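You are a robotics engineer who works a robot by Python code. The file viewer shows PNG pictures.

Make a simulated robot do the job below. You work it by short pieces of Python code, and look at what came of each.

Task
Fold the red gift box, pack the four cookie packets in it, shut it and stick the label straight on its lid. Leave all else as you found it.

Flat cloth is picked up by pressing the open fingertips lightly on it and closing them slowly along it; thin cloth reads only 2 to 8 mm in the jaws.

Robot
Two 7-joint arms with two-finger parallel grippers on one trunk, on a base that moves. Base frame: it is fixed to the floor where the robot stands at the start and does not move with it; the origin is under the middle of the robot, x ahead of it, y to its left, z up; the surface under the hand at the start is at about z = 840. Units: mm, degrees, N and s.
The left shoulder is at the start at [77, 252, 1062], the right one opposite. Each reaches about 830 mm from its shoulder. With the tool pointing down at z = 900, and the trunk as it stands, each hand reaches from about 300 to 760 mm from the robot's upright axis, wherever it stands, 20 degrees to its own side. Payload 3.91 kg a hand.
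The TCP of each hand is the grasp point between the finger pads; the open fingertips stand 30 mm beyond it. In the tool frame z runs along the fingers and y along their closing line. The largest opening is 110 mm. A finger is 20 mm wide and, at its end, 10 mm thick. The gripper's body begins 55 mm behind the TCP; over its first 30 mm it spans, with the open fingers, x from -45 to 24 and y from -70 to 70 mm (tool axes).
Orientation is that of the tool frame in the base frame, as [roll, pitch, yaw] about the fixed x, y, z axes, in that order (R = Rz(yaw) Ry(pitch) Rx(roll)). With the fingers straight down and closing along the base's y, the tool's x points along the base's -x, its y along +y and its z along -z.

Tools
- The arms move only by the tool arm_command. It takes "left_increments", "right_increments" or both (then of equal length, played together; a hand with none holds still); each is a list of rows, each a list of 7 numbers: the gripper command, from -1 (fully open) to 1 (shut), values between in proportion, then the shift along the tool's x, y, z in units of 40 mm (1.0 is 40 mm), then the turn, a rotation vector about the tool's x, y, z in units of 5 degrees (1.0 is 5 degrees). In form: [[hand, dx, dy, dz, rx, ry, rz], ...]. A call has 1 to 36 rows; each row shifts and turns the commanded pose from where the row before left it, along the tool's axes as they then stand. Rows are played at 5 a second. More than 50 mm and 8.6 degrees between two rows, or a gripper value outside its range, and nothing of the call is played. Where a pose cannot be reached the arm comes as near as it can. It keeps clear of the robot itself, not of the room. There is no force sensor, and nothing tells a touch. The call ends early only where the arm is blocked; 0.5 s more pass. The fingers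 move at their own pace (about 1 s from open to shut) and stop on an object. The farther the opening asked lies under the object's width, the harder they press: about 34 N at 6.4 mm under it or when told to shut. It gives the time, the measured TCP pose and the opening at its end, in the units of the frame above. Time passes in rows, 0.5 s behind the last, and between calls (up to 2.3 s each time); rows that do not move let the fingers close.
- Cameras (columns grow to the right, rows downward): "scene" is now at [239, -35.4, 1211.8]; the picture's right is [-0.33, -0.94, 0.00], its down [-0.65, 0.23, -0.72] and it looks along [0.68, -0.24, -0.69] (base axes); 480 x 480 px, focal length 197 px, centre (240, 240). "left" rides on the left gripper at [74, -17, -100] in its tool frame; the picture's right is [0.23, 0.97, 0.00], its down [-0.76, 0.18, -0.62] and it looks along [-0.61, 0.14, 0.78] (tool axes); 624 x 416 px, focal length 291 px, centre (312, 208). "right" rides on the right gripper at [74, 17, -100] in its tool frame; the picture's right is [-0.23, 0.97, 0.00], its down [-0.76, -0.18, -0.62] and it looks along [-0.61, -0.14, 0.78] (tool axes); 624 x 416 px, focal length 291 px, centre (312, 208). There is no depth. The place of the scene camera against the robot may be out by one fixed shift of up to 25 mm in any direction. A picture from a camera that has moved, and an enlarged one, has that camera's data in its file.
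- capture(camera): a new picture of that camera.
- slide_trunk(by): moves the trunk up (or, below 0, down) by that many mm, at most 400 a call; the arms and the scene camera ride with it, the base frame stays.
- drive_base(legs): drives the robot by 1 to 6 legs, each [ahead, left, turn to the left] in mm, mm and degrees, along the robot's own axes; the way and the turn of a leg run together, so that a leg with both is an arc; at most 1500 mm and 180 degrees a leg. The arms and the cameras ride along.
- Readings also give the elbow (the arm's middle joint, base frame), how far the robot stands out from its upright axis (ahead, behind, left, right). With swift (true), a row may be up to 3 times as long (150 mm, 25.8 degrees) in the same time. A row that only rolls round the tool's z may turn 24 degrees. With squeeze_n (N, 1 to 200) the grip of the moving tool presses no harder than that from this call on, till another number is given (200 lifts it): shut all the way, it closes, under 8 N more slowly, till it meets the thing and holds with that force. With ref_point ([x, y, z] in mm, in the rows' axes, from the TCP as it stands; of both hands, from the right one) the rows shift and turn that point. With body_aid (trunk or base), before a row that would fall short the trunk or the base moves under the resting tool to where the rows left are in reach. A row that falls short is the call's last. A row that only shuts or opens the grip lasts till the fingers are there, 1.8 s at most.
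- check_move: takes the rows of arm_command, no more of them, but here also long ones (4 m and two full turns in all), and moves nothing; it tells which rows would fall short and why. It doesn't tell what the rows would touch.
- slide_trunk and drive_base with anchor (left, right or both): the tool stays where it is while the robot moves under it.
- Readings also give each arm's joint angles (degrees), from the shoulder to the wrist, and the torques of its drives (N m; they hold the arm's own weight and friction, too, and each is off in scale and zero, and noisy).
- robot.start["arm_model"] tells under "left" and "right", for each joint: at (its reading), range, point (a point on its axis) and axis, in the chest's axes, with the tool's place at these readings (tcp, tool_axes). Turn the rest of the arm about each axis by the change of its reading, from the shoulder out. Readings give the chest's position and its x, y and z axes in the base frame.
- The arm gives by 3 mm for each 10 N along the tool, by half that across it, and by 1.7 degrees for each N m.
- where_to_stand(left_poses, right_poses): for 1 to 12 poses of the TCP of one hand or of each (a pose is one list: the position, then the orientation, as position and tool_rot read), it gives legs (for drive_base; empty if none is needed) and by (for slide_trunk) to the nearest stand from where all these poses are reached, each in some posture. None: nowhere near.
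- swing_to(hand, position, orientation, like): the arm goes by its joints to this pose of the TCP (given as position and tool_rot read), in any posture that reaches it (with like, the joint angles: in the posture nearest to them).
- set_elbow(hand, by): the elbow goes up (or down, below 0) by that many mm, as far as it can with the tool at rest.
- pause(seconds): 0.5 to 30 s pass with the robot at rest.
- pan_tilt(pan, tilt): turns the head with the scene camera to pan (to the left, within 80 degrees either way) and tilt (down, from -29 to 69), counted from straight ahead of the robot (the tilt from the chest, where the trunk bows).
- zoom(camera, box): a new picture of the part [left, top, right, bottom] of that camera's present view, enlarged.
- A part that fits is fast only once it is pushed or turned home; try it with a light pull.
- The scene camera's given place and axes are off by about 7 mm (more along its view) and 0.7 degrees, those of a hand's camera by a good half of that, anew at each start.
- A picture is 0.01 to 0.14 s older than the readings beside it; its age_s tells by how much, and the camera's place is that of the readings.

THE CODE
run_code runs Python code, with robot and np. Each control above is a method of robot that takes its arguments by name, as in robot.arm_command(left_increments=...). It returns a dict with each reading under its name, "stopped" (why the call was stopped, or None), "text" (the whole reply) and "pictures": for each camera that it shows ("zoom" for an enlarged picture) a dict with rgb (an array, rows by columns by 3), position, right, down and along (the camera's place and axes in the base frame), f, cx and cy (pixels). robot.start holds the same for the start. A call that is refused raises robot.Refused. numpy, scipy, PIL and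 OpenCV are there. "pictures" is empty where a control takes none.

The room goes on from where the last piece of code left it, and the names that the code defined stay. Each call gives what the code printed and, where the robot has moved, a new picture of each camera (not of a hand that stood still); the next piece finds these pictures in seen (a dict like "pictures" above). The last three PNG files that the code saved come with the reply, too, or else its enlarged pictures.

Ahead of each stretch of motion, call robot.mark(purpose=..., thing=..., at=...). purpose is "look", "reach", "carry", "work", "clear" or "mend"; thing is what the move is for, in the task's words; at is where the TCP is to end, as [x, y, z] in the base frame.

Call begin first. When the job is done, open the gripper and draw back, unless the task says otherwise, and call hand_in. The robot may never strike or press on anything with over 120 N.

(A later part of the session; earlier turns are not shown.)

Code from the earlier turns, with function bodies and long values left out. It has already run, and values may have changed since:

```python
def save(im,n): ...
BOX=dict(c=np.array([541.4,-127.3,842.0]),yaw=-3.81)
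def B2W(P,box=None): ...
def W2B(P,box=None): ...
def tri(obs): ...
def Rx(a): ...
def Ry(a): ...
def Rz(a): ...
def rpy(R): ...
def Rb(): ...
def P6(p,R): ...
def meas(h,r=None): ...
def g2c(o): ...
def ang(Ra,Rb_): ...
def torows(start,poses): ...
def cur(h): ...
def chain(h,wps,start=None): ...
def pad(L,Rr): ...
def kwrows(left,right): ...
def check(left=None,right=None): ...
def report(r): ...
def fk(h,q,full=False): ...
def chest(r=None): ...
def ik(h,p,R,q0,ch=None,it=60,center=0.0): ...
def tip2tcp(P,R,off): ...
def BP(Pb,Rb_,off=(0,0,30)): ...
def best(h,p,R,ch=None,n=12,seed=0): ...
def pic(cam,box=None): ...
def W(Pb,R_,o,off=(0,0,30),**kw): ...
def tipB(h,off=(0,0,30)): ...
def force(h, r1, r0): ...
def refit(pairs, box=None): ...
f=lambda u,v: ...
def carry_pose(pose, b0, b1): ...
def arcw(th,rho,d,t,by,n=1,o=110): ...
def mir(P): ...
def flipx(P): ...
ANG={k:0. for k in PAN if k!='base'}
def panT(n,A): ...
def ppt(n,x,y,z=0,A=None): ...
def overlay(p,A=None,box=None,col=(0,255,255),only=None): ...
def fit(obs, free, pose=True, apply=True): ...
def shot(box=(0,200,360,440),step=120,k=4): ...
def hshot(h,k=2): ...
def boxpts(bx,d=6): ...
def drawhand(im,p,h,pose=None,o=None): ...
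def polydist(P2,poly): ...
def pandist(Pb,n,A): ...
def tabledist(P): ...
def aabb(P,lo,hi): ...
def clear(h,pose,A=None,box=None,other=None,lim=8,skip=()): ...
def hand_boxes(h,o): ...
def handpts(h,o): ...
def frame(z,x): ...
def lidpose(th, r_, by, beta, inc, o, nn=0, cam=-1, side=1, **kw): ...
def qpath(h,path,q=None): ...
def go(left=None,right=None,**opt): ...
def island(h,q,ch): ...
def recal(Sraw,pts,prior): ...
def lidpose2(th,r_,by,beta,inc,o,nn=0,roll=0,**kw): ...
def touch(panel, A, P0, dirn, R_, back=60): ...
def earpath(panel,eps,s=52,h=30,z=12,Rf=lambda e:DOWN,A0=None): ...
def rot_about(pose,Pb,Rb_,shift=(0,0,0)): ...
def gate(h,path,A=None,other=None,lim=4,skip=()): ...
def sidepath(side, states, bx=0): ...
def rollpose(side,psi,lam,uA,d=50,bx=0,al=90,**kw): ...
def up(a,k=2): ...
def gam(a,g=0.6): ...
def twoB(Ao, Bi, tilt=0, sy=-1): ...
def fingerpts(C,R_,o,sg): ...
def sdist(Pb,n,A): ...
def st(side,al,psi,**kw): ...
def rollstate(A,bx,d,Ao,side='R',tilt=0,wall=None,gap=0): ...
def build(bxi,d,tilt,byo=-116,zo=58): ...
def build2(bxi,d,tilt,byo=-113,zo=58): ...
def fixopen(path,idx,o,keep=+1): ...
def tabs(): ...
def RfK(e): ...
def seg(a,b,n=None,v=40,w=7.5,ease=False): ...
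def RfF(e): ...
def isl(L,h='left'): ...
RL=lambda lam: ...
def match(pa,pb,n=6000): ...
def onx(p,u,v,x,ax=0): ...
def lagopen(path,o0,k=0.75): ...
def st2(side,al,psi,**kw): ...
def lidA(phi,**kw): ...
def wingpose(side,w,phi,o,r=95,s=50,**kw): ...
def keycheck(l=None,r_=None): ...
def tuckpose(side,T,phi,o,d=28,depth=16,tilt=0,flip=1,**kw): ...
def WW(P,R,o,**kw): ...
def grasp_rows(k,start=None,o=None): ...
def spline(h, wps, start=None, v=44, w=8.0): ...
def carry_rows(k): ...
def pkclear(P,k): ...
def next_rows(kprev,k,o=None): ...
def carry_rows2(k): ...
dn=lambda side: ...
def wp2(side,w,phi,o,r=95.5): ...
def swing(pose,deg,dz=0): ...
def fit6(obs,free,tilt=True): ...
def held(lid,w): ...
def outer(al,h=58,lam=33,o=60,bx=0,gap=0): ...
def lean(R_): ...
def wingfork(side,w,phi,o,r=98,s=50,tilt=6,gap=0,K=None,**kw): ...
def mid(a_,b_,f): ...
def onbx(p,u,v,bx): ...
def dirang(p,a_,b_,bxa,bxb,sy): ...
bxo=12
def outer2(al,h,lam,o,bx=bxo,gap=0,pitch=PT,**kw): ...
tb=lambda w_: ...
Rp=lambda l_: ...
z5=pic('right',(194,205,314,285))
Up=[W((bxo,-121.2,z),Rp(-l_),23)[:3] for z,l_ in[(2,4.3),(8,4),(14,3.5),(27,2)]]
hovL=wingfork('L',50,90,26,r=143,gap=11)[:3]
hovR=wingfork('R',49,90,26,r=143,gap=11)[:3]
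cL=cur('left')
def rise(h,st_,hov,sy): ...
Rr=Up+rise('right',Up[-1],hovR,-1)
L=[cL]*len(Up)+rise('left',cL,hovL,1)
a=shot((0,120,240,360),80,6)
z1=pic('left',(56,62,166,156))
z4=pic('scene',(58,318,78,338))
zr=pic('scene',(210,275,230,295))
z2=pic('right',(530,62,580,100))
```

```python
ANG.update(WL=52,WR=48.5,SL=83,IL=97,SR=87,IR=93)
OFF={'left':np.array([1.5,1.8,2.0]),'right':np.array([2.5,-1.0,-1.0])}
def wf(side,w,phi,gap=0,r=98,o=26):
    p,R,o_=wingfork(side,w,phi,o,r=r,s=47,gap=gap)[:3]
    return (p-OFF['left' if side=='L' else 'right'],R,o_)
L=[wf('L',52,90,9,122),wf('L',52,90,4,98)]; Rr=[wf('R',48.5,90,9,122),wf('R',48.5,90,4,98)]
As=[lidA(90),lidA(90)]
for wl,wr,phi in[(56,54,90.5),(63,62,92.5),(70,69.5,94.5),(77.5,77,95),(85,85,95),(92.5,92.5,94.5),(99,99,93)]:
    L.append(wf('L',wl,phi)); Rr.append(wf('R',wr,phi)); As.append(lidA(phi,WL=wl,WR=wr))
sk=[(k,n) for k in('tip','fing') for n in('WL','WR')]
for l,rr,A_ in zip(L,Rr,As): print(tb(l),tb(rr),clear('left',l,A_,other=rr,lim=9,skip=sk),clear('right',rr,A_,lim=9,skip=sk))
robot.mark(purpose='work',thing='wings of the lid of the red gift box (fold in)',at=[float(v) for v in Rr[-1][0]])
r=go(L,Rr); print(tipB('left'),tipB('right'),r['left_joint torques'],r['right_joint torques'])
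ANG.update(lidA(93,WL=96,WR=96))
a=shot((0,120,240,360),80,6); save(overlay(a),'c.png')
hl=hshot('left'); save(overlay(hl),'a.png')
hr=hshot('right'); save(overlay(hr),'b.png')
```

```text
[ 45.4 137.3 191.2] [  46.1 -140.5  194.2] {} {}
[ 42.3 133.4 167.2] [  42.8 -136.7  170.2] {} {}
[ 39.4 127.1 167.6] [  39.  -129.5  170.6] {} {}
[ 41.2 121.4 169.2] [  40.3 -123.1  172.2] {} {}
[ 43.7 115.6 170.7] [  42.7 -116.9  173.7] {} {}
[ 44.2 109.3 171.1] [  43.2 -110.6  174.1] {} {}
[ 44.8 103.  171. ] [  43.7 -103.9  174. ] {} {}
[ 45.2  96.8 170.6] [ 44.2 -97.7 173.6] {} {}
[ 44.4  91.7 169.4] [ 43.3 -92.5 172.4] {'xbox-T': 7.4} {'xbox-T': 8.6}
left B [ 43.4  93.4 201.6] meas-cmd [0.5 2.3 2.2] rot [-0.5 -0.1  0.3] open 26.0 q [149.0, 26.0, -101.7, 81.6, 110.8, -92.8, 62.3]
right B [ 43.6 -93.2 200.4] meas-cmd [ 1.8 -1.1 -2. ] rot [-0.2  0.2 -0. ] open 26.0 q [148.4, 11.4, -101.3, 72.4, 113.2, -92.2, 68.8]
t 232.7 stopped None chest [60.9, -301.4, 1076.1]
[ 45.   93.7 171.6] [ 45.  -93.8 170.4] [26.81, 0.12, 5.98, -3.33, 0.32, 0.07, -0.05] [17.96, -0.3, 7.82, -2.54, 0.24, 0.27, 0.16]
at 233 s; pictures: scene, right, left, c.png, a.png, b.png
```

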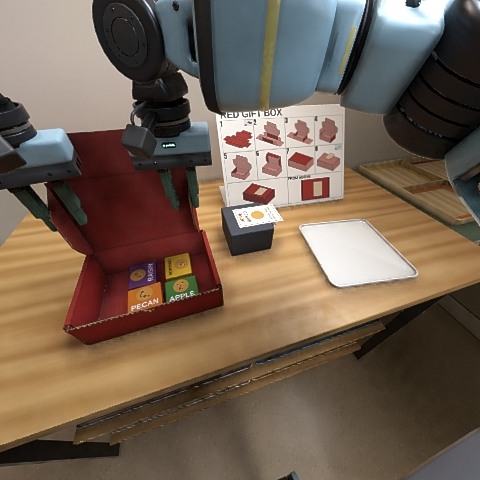

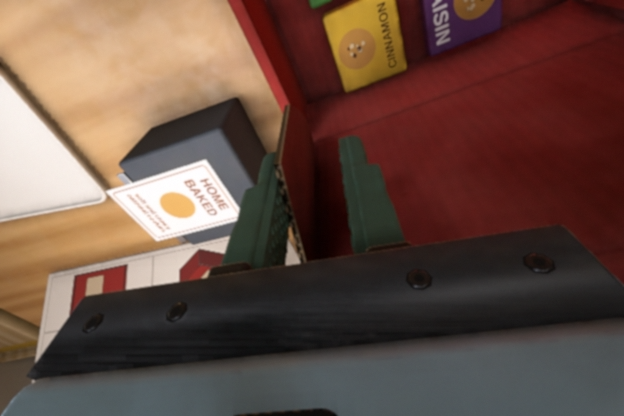

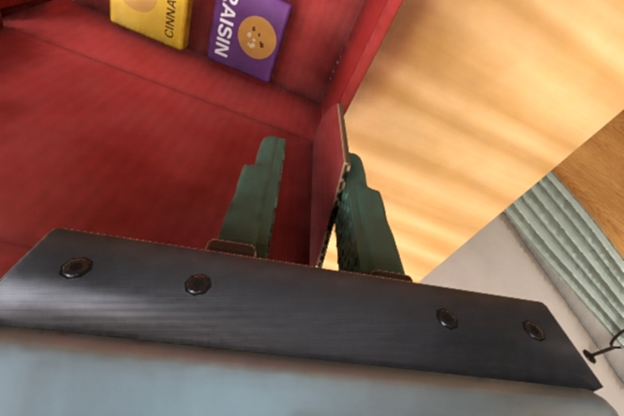

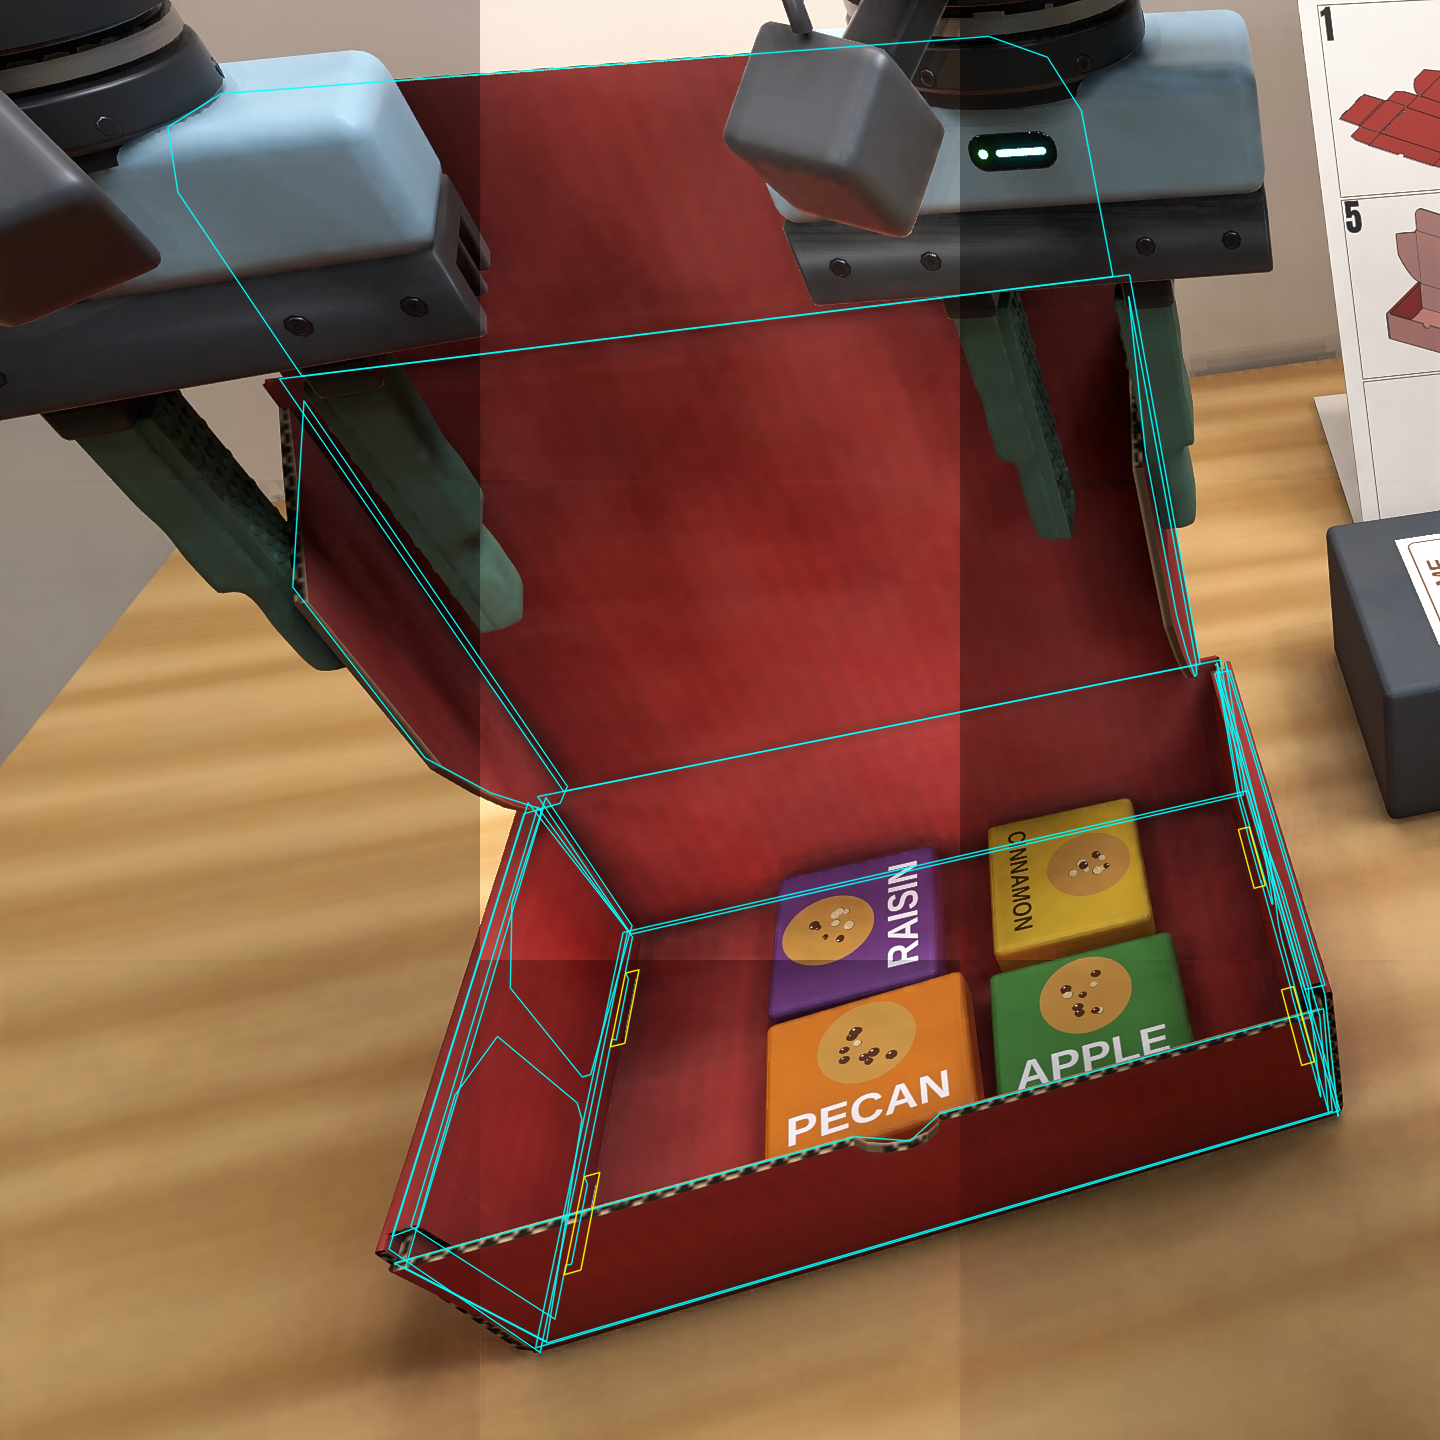

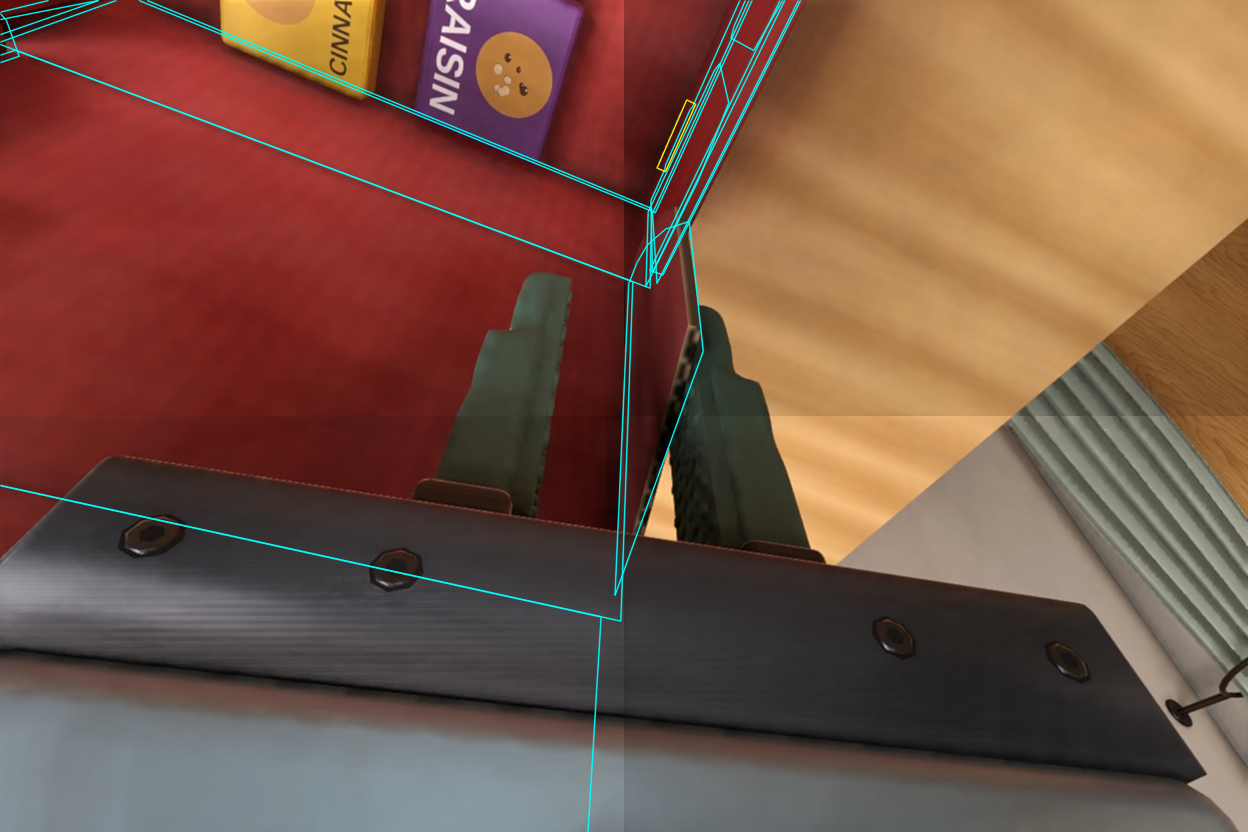

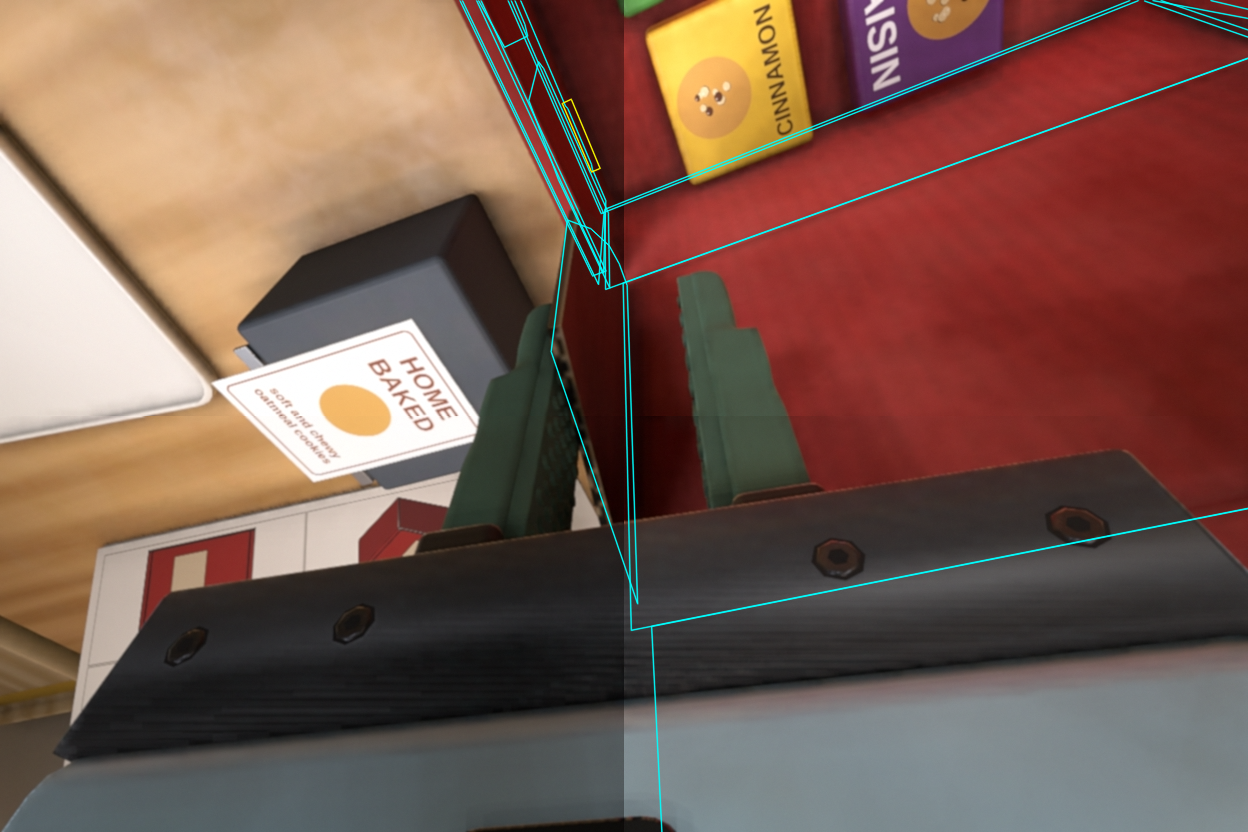

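```python
phis=[88,82.5,77,72]
L=[wf('L',98.5,p) for p in phis]; Rr=[wf('R',98.5,p) for p in phis]
robot.mark(purpose='work',thing='lid of the red gift box (shut it, wings inside)',at=[float(v) for v in Rr[-1][0]])
r=go(L,Rr); print(tipB('left'),tipB('right'),r['left_joint torques'],r['right_joint torques'])
ANG.update(lidA(71,WL=97,WR=97))
a=shot((0,120,240,360),80,6); save(overlay(a),'c.png')
z1=pic('left',(270,50,420,200)); save(gam(z1['rgb'],0.5),'a.png')
z2=pic('right',(204,50,354,200)); save(gam(z2['rgb'],0.5),'b.png')
```

```text
left B [ -0.3  93.5 178.4] meas-cmd [0.9 1.9 2.4] rot [-0.4 -0.1  0.2] open 26.0 q [151.7, 36.4, -102.1, 111.8, 90.7, -80.4, 82.9]
right B [ -1.9 -94.6 178.5] meas-cmd [ 0.4 -2.1 -0.5] rot [-0.3  0.1  0.2] open 25.7 q [152.7, 19.3, -102.8, 103.1, 93.7, -79.7, 91.6]
t 233.9 stopped None chest [59.9, -301.0, 1074.3]
[ 11.9  93.8 151. ] [ 10.2 -95.2 151.1] [22.33, -0.71, 6.02, -4.27, -0.07, 0.05, 0.09] [15.98, -0.36, 7.85, -4.44, -0.18, 0.31, -0.01]
at 234 s; pictures: scene, right, left, c.png, a.png, b.png
```

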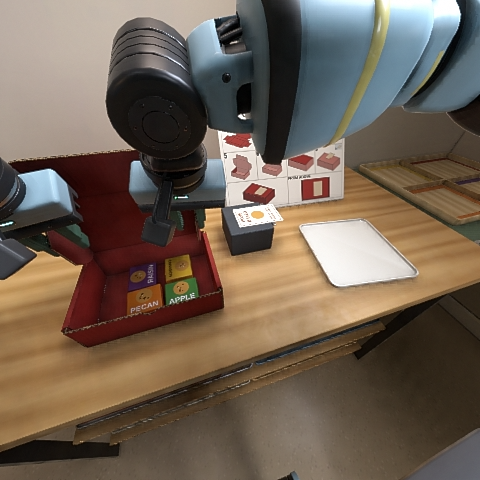

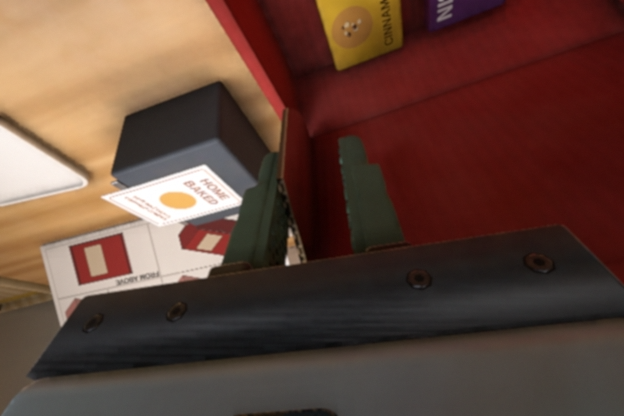

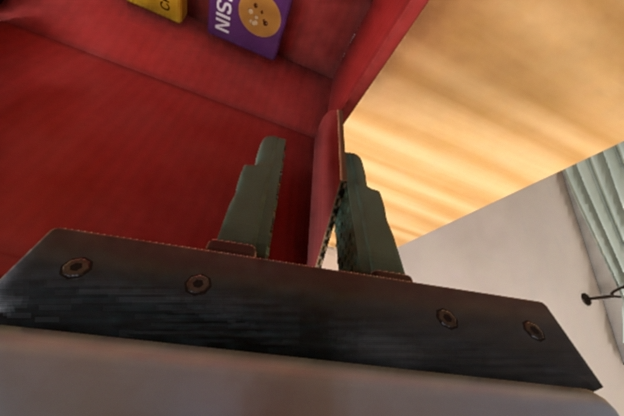

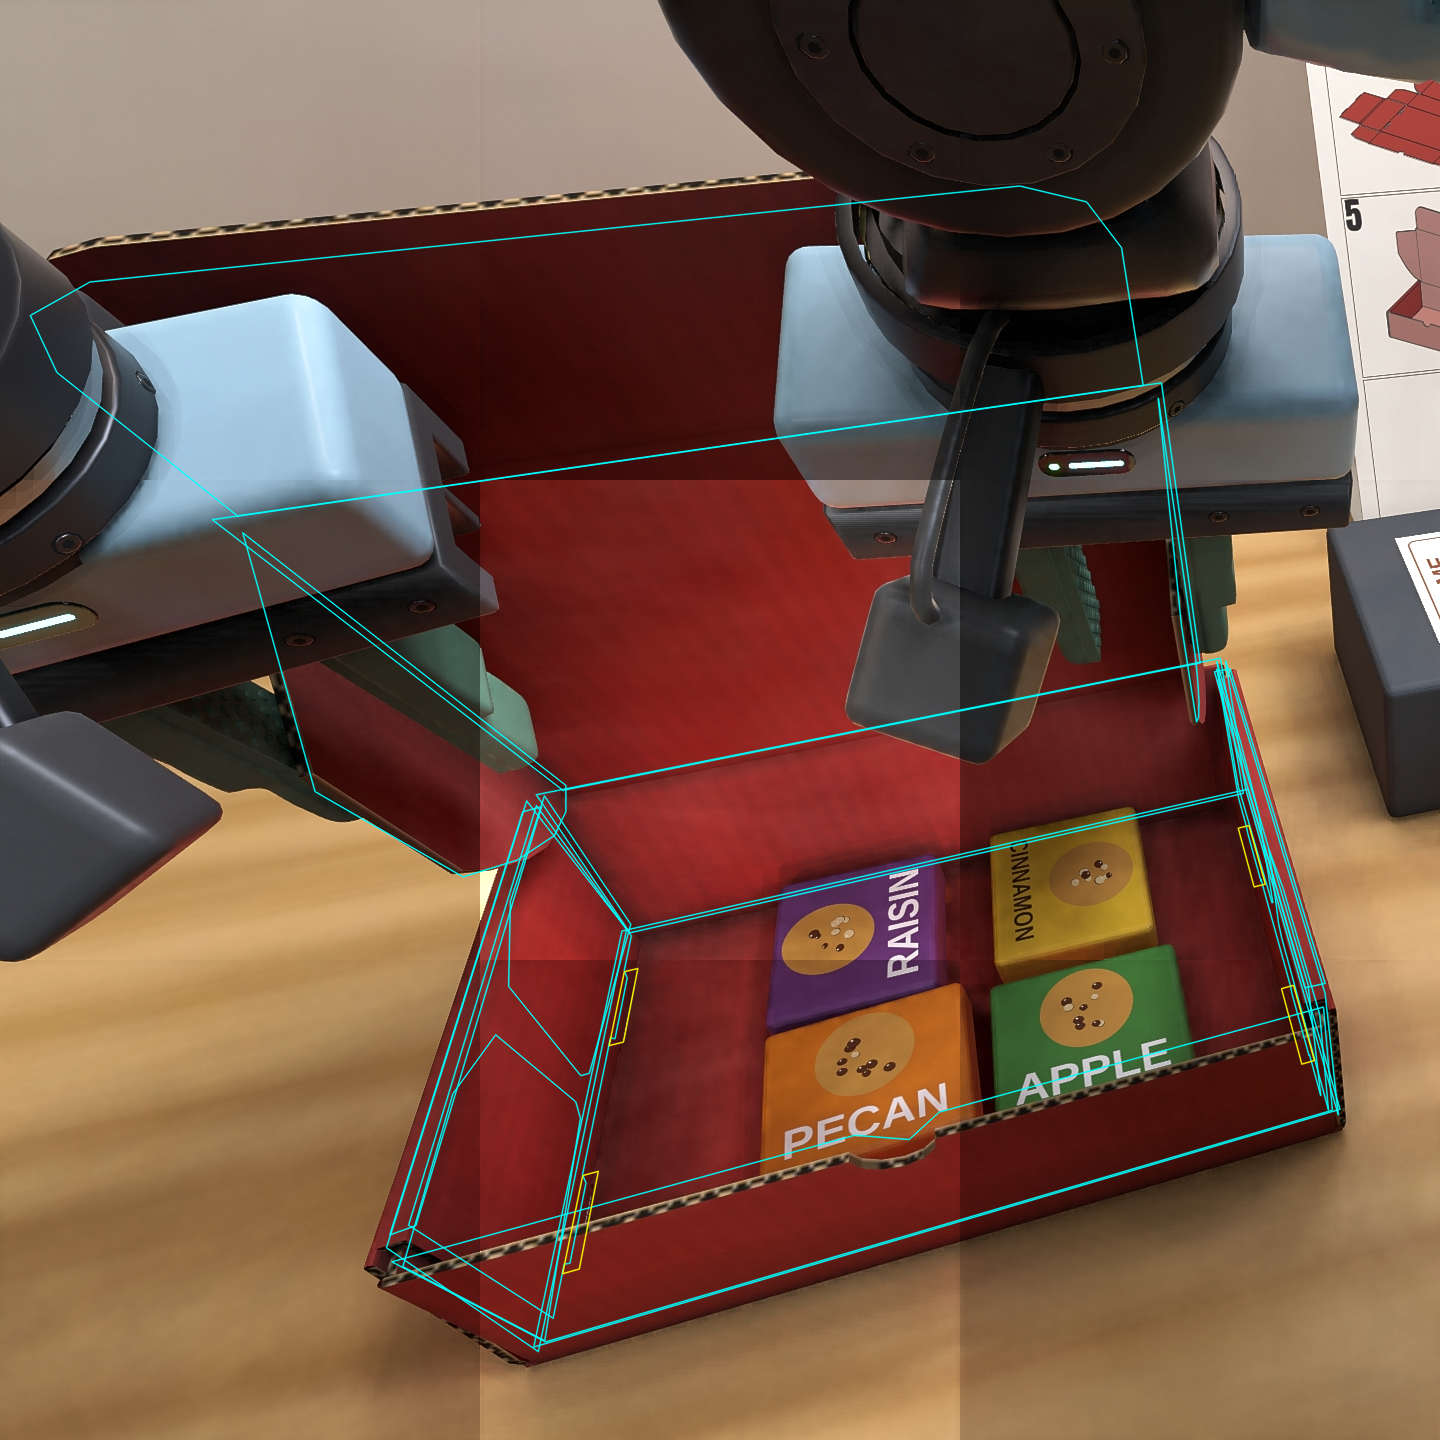

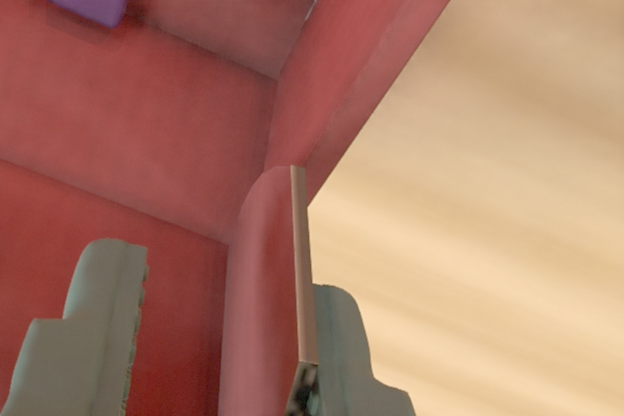

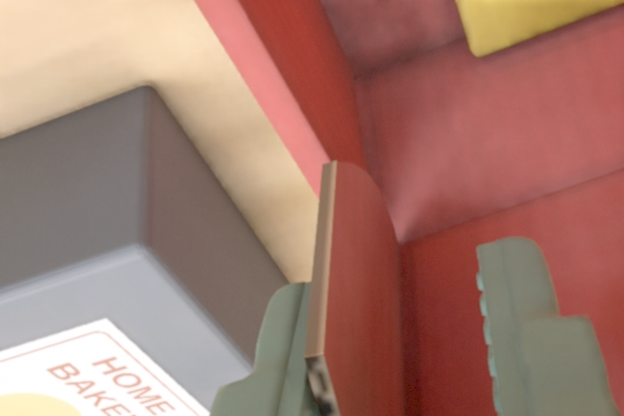

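```python
hl=hshot('left'); save(overlay(hl),'a.png')
hr=hshot('right'); save(overlay(hr),'b.png')
save(gam(a['rgb'][680:1400,340:1400],0.7),'c.png')
```

```text
at 234 s; pictures: a.png, b.png, c.png
```

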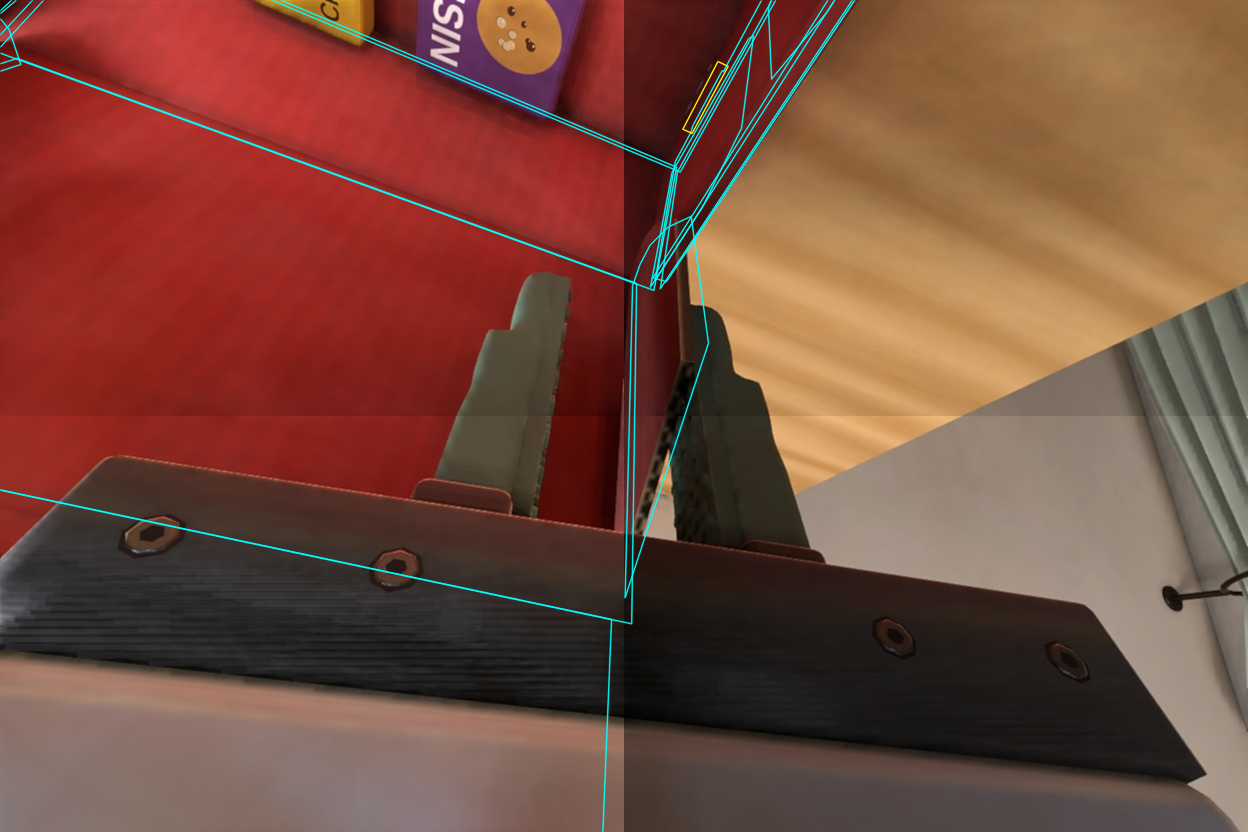

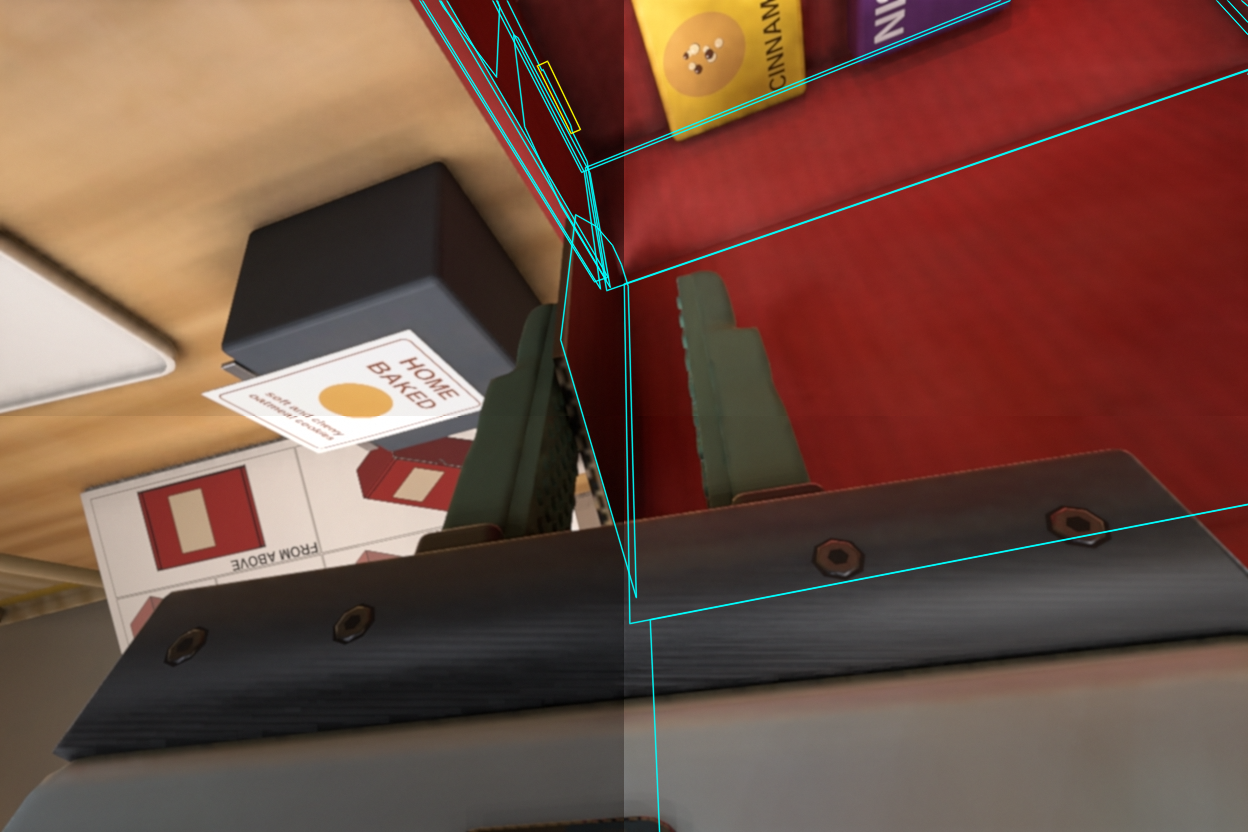

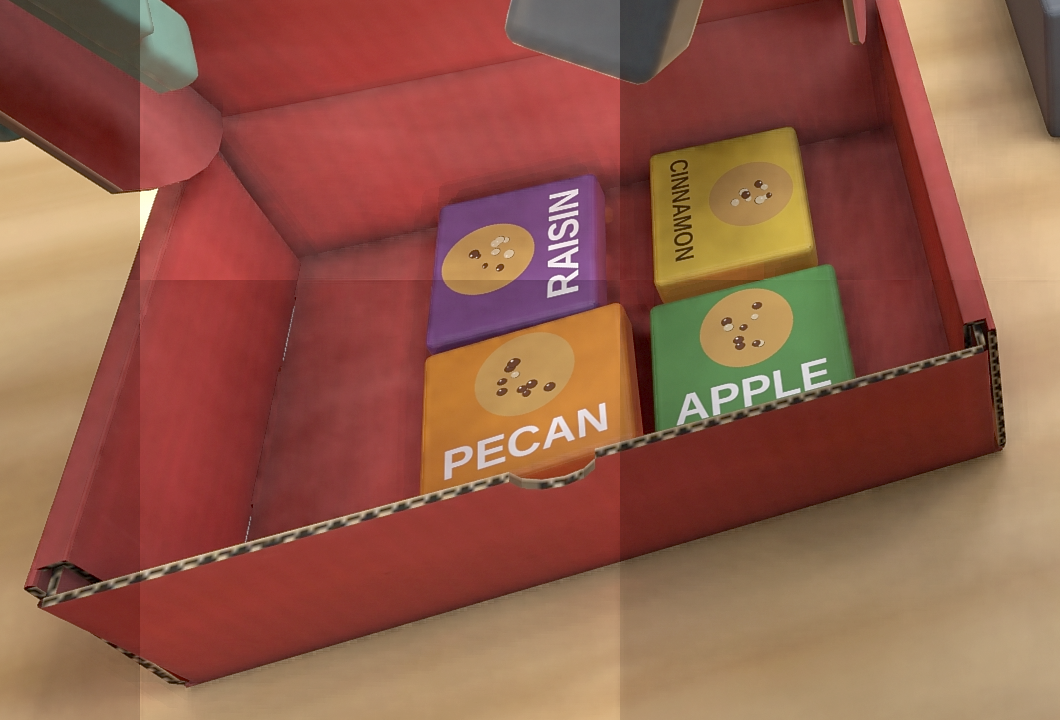

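```python
obs=[(a,'OL',-80.3,196.8,365,1268,-2.7),(a,'OL',-80.3,123,527,1366,-2.7),(a,'OR',-80.3,-196.8,1336,1010,-2.7),(a,'OR',-80.3,-123,1345,1128,-2.7),
(a,'base',79,114.5,641,936),(a,'base',79,-114.5,1224,808),(a,'lid',151.5,112,563,797),(a,'F',-151.8,120.5,380,1287,-2.7),(a,'F',-151.8,-11,936,1136,-2.7),
(hl,'WL',276.4,175.7,682,361),(hl,'WL',219.2,175.7,674,220),(hr,'WR',276.4,-175.7,566,357),(hr,'WR',219.2,-175.7,579,216),(hl,'lid',151.5,112,630,277),(hr,'lid',151.5,-112,627,279)]
c6,y6,A6=fit6(obs,['K','lid','F','WL','WR'])
c6,y6,A6=fit6(obs,['K','lid','F','WL','WR'],tilt=False)
print(BOX)
```

```text
c [ 521.1 -250.4  840.2] yaw -1.0 roll,pitch [0.4 0.1] {'K': 82.3, 'lid': 24.3, 'F': 85.7, 'WL': 100.7, 'WR': 96.5} res [0.7 1.6 0.6 0.2 0.8 2.  1.  0.8 0.5 0.4 0.7 0.8 0.7 3.4 1.1]
corner heights [-1.2, -2.9, -1.4, -3.1]
c [ 519.8 -251.1  842.3] yaw -1.2 roll,pitch [0. 0.] {'K': 82.8, 'lid': 24.0, 'F': 86.0, 'WL': 101.5, 'WR': 97.1} res [0.3 1.8 0.8 0.7 1.  2.9 1.  0.1 0.2 0.4 0.2 0.4 0.7 3.3 1.5]
corner heights [0.0, -0.0, 0.0, -0.0]
{'c': array([ 524.78, -251.86,  842.3 ]), 'yaw': -0.9}
at 234 s; pictures: none, as the robot has not moved
```

```python
BOX['c'][:2]=[520.0,-251.5]; BOX['yaw']=-1.1; ANG.update(K=84.5,lid=22.3,F=85.7,WL=99,WR=98)
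for h,sd,sy in(('left','WL',1),('right','WR',-1)):
    R,t=panT(sd,ANG); q=(tipB(h)-t)@R; print(h,'r',q[0]-151.5,'s',sy*q[1]-112,'n',q[2])
for phi in(60,54,48,44,40):
    A_=lidA(phi,WL=99,WR=99); l=wingfork('L',99,phi,26,r=95,s=48); rr=wingfork('R',99,phi,26,r=95,s=48)
    print(phi,tb(l),clear('left',l,A_,other=rr,lim=14,skip=sk), np.round(ppt('WL',219.2,175.7,0,A_),1))
```

```text
left r 96.55715271032341 s 45.94325616037585 n 10.352661400851318
right r 96.94191645702108 s 46.40699697134403 n 9.241059613425021
60 [ -1.1  93.3 130.6] {'xbox-T': 7.0} [ -2.3 101.   98.4]
54 [ -6.8  93.3 121.2] {'xbox-T': 7.0} [ -4.6 101.   89. ]
48 [-11.5  93.3 111.2] {'xbox-T': 7.0} [ -6.  101.   79.5]
44 [-14.1  93.3 104.3] {'xbox-T': 7.0} [ -6.3 101.   73. ]
40 [-16.2  93.3  97.3] {'tip-SL': 11.4, 'tip-IL': 12.8, 'xbox-T': 7.0} [ -6.3 101.   66.6]
at 234 s; pictures: none, as the robot has not moved
```

```python
def wf2(side,w,phi,gap=0,r=96,o=26,s=46.5):
    p,R,o_=wingfork(side,w,phi,o,r=r,s=s,gap=gap)[:3]
    return (p-OFF['left' if side=='L' else 'right'],R,o_)
OFF={'left':np.array([1.0,1.8,2.2]),'right':np.array([0.5,-1.8,-0.5])}
print(tb(wf2('L',98.5,73.2,r=96.5,s=46)),tb(cur('left')),tb(wf2('R',98.5,73.2,r=96.5,s=46)),tb(cur('right')))
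SWL=[wf2('L',w,p,r=r_) for w,p,r_ in[(98,67,95.5),(97,61,95),(96,55,94.5),(95,49,94),(94,44,93.5)]]
SWR=[wf2('R',w,p,r=r_) for w,p,r_ in[(98,67,95.5),(97,61,95),(96,55,94.5),(95,49,94),(94,44,93.5)]]
skt=[('tip','T'),('fing','T')]
for flip in(1,-1):
  for tilt in(0,12,25):
    print('flip',flip,'tilt',tilt)
    d0=42+ (19*np.tan(np.radians(tilt))-3 if tilt else 0)
    for T,phi in[(0,44),(50,40),(98,31),(93,21)]:
        w_=tuckpose('R',T,phi,3,d=d0,depth=16,tilt=tilt,flip=flip); print('   ',T,phi,tb(w_),clear('right',w_,lidA(phi,T=T,WL=90,WR=90),lim=8,skip=skt))
```

```text
[ 15.1  92.2 148.7] [ 15.4  91.8 148.6] [ 15.6 -92.2 151.4] [ 15.  -93.1 151.6]
flip 1 tilt 0
    0 44 [-54.5 -91.3 207.2] {}
    50 40 [-73.1 -91.3 162.8] {}
    98 31 [-62.3 -91.3 111.7] {'tip-WR': 1.6, 'fing-WR': 2.6}
    93 21 [-70.6 -91.3  86.3] {'tip-F': 7.8, 'tip-WR': 4.5, 'tip-FR': 4.3, 'tip-OR': 5.4, 'tip-SR': 0.5, 'tip-IR': 0.1, 'fing-F': 8.0, 'fing-WR': 2.6, 'fing-FR': 2.0, 'fing-OR': 0.0, 'fing-SR': 0.0, 'fing-IR': 0.0}
flip 1 tilt 12
    0 44 [-55.2 -91.3 207.9] {}
    50 40 [-74.1 -91.3 162.7] {}
    98 31 [-62.7 -91.3 110.7] {'tip-WR': 0.8, 'fing-WR': 0.0}
    93 21 [-70.9 -91.3  85.3] {'tip-F': 7.0, 'tip-WR': 3.5, 'tip-FR': 7.8, 'tip-OR': 6.0, 'tip-SR': 2.6, 'tip-IR': 3.7, 'fing-WR': 0.0, 'fing-FR': 6.2, 'fing-OR': 3.8, 'fing-SR': 1.1, 'fing-IR': 2.8}
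flip 1 tilt 25
    0 44 [-58.7 -91.3 211.3] {}
    50 40 [-78.8 -91.3 161.8] {}
    98 31 [-64.6 -91.3 106.3] {'tip-WR': 1.3, 'fing-WR': 0.0}
    93 21 [-72.4 -91.3  80.8] {'tip-F': 3.0, 'tip-WR': 3.6, 'tip-OR': 6.8, 'tip-SR': 3.1, 'tip-IR': 4.1, 'fing-WR': 0.0, 'fing-FR': 7.4, 'fing-OR': 5.5, 'fing-SR': 2.3, 'fing-IR': 4.0}
flip -1 tilt 0
    0 44 [-54.5 -91.3 207.2] {}
    50 40 [-73.1 -91.3 162.8] {}
    98 31 [-62.3 -91.3 111.7] {'tip-WR': 1.6, 'fing-WR': 2.6}
    93 21 [-70.6 -91.3  86.3] {'tip-F': 7.8, 'tip-WR': 4.5, 'tip-FR': 4.3, 'tip-OR': 5.4, 'tip-SR': 0.5, 'tip-IR': 0.1, 'fing-F': 8.0, 'fing-WR': 2.6, 'fing-FR': 2.0, 'fing-OR': 0.0, 'fing-SR': 0.0, 'fing-IR': 0.0, 'cam-table': 0.0}
flip -1 tilt 12
    0 44 [-55.2 -91.3 207.9] {}
    50 40 [-74.1 -91.3 162.7] {}
    98 31 [-62.7 -91.3 110.7] {'tip-WR': 0.8, 'fing-WR': 0.0}
    93 21 [-70.9 -91.3  85.3] {'tip-F': 7.0, 'tip-WR': 3.5, 'tip-FR': 7.8, 'tip-OR': 6.0, 'tip-SR': 2.6, 'tip-IR': 3.7, 'fing-WR': 0.0, 'fing-FR': 6.2, 'fing-OR': 3.8, 'fing-SR': 1.1, 'fing-IR': 2.8}
flip -1 tilt 25
    0 44 [-58.7 -91.3 211.3] {}
    50 40 [-78.8 -91.3 161.8] {}
    98 31 [-64.6 -91.3 106.3] {'tip-WR': 1.3, 'fing-WR': 0.0}
    93 21 [-72.4 -91.3  80.8] {'tip-F': 3.0, 'tip-WR': 3.6, 'tip-OR': 6.8, 'tip-SR': 3.1, 'tip-IR': 4.1, 'fing-WR': 0.0, 'fing-FR': 7.4, 'fing-OR': 5.5, 'fing-SR': 2.3, 'fing-IR': 4.0}
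at 234 s; pictures: none, as the robot has not moved
```

```python
L=SWL+[wf2('L',90.5,43.5,r=93.5),wf2('L',90,43.5,r=93.5,gap=4)]; Rr=SWR+[wf2('R',90.5,43.5,r=93.5),wf2('R',90,43.5,r=93.5,gap=4)]
keycheck(L,Rr)
robot.mark(purpose='work',thing='lid of the red gift box (shut it, wings inside)',at=[float(v) for v in Rr[-1][0]])
r=go(L,Rr); print(tipB('left'),tipB('right'))
ANG.update(lidA(45,WL=89,WR=89))
a=shot((0,120,240,360),80,6); save(overlay(a),'c.png')
hl=hshot('left'); save(overlay(hl),'a.png')
hr=hshot('right'); save(overlay(hr),'b.png')
```

```text
every row is in reach
left B [-37.  103.4 120.6] meas-cmd [1.7 0.5 2.7] rot [-0.4 -0.1  0.1] open 25.8 q [148.1, 41.5, -113.6, 140.7, 44.7, -81.0, 106.8]
right B [ -36.8 -104.   120.6] meas-cmd [ 1.4 -1.1  0. ] rot [-0.5  0.1  0.3] open 25.6 q [150.7, 17.8, -112.5, 130.4, 53.7, -84.8, 119.2]
t 236.2 stopped None chest [60.1, -300.3, 1075.8]
[-13.2 103.3 102.4] [ -13.  -104.1  102.3]
at 236 s; pictures: scene, right, left, c.png, a.png, b.png
```

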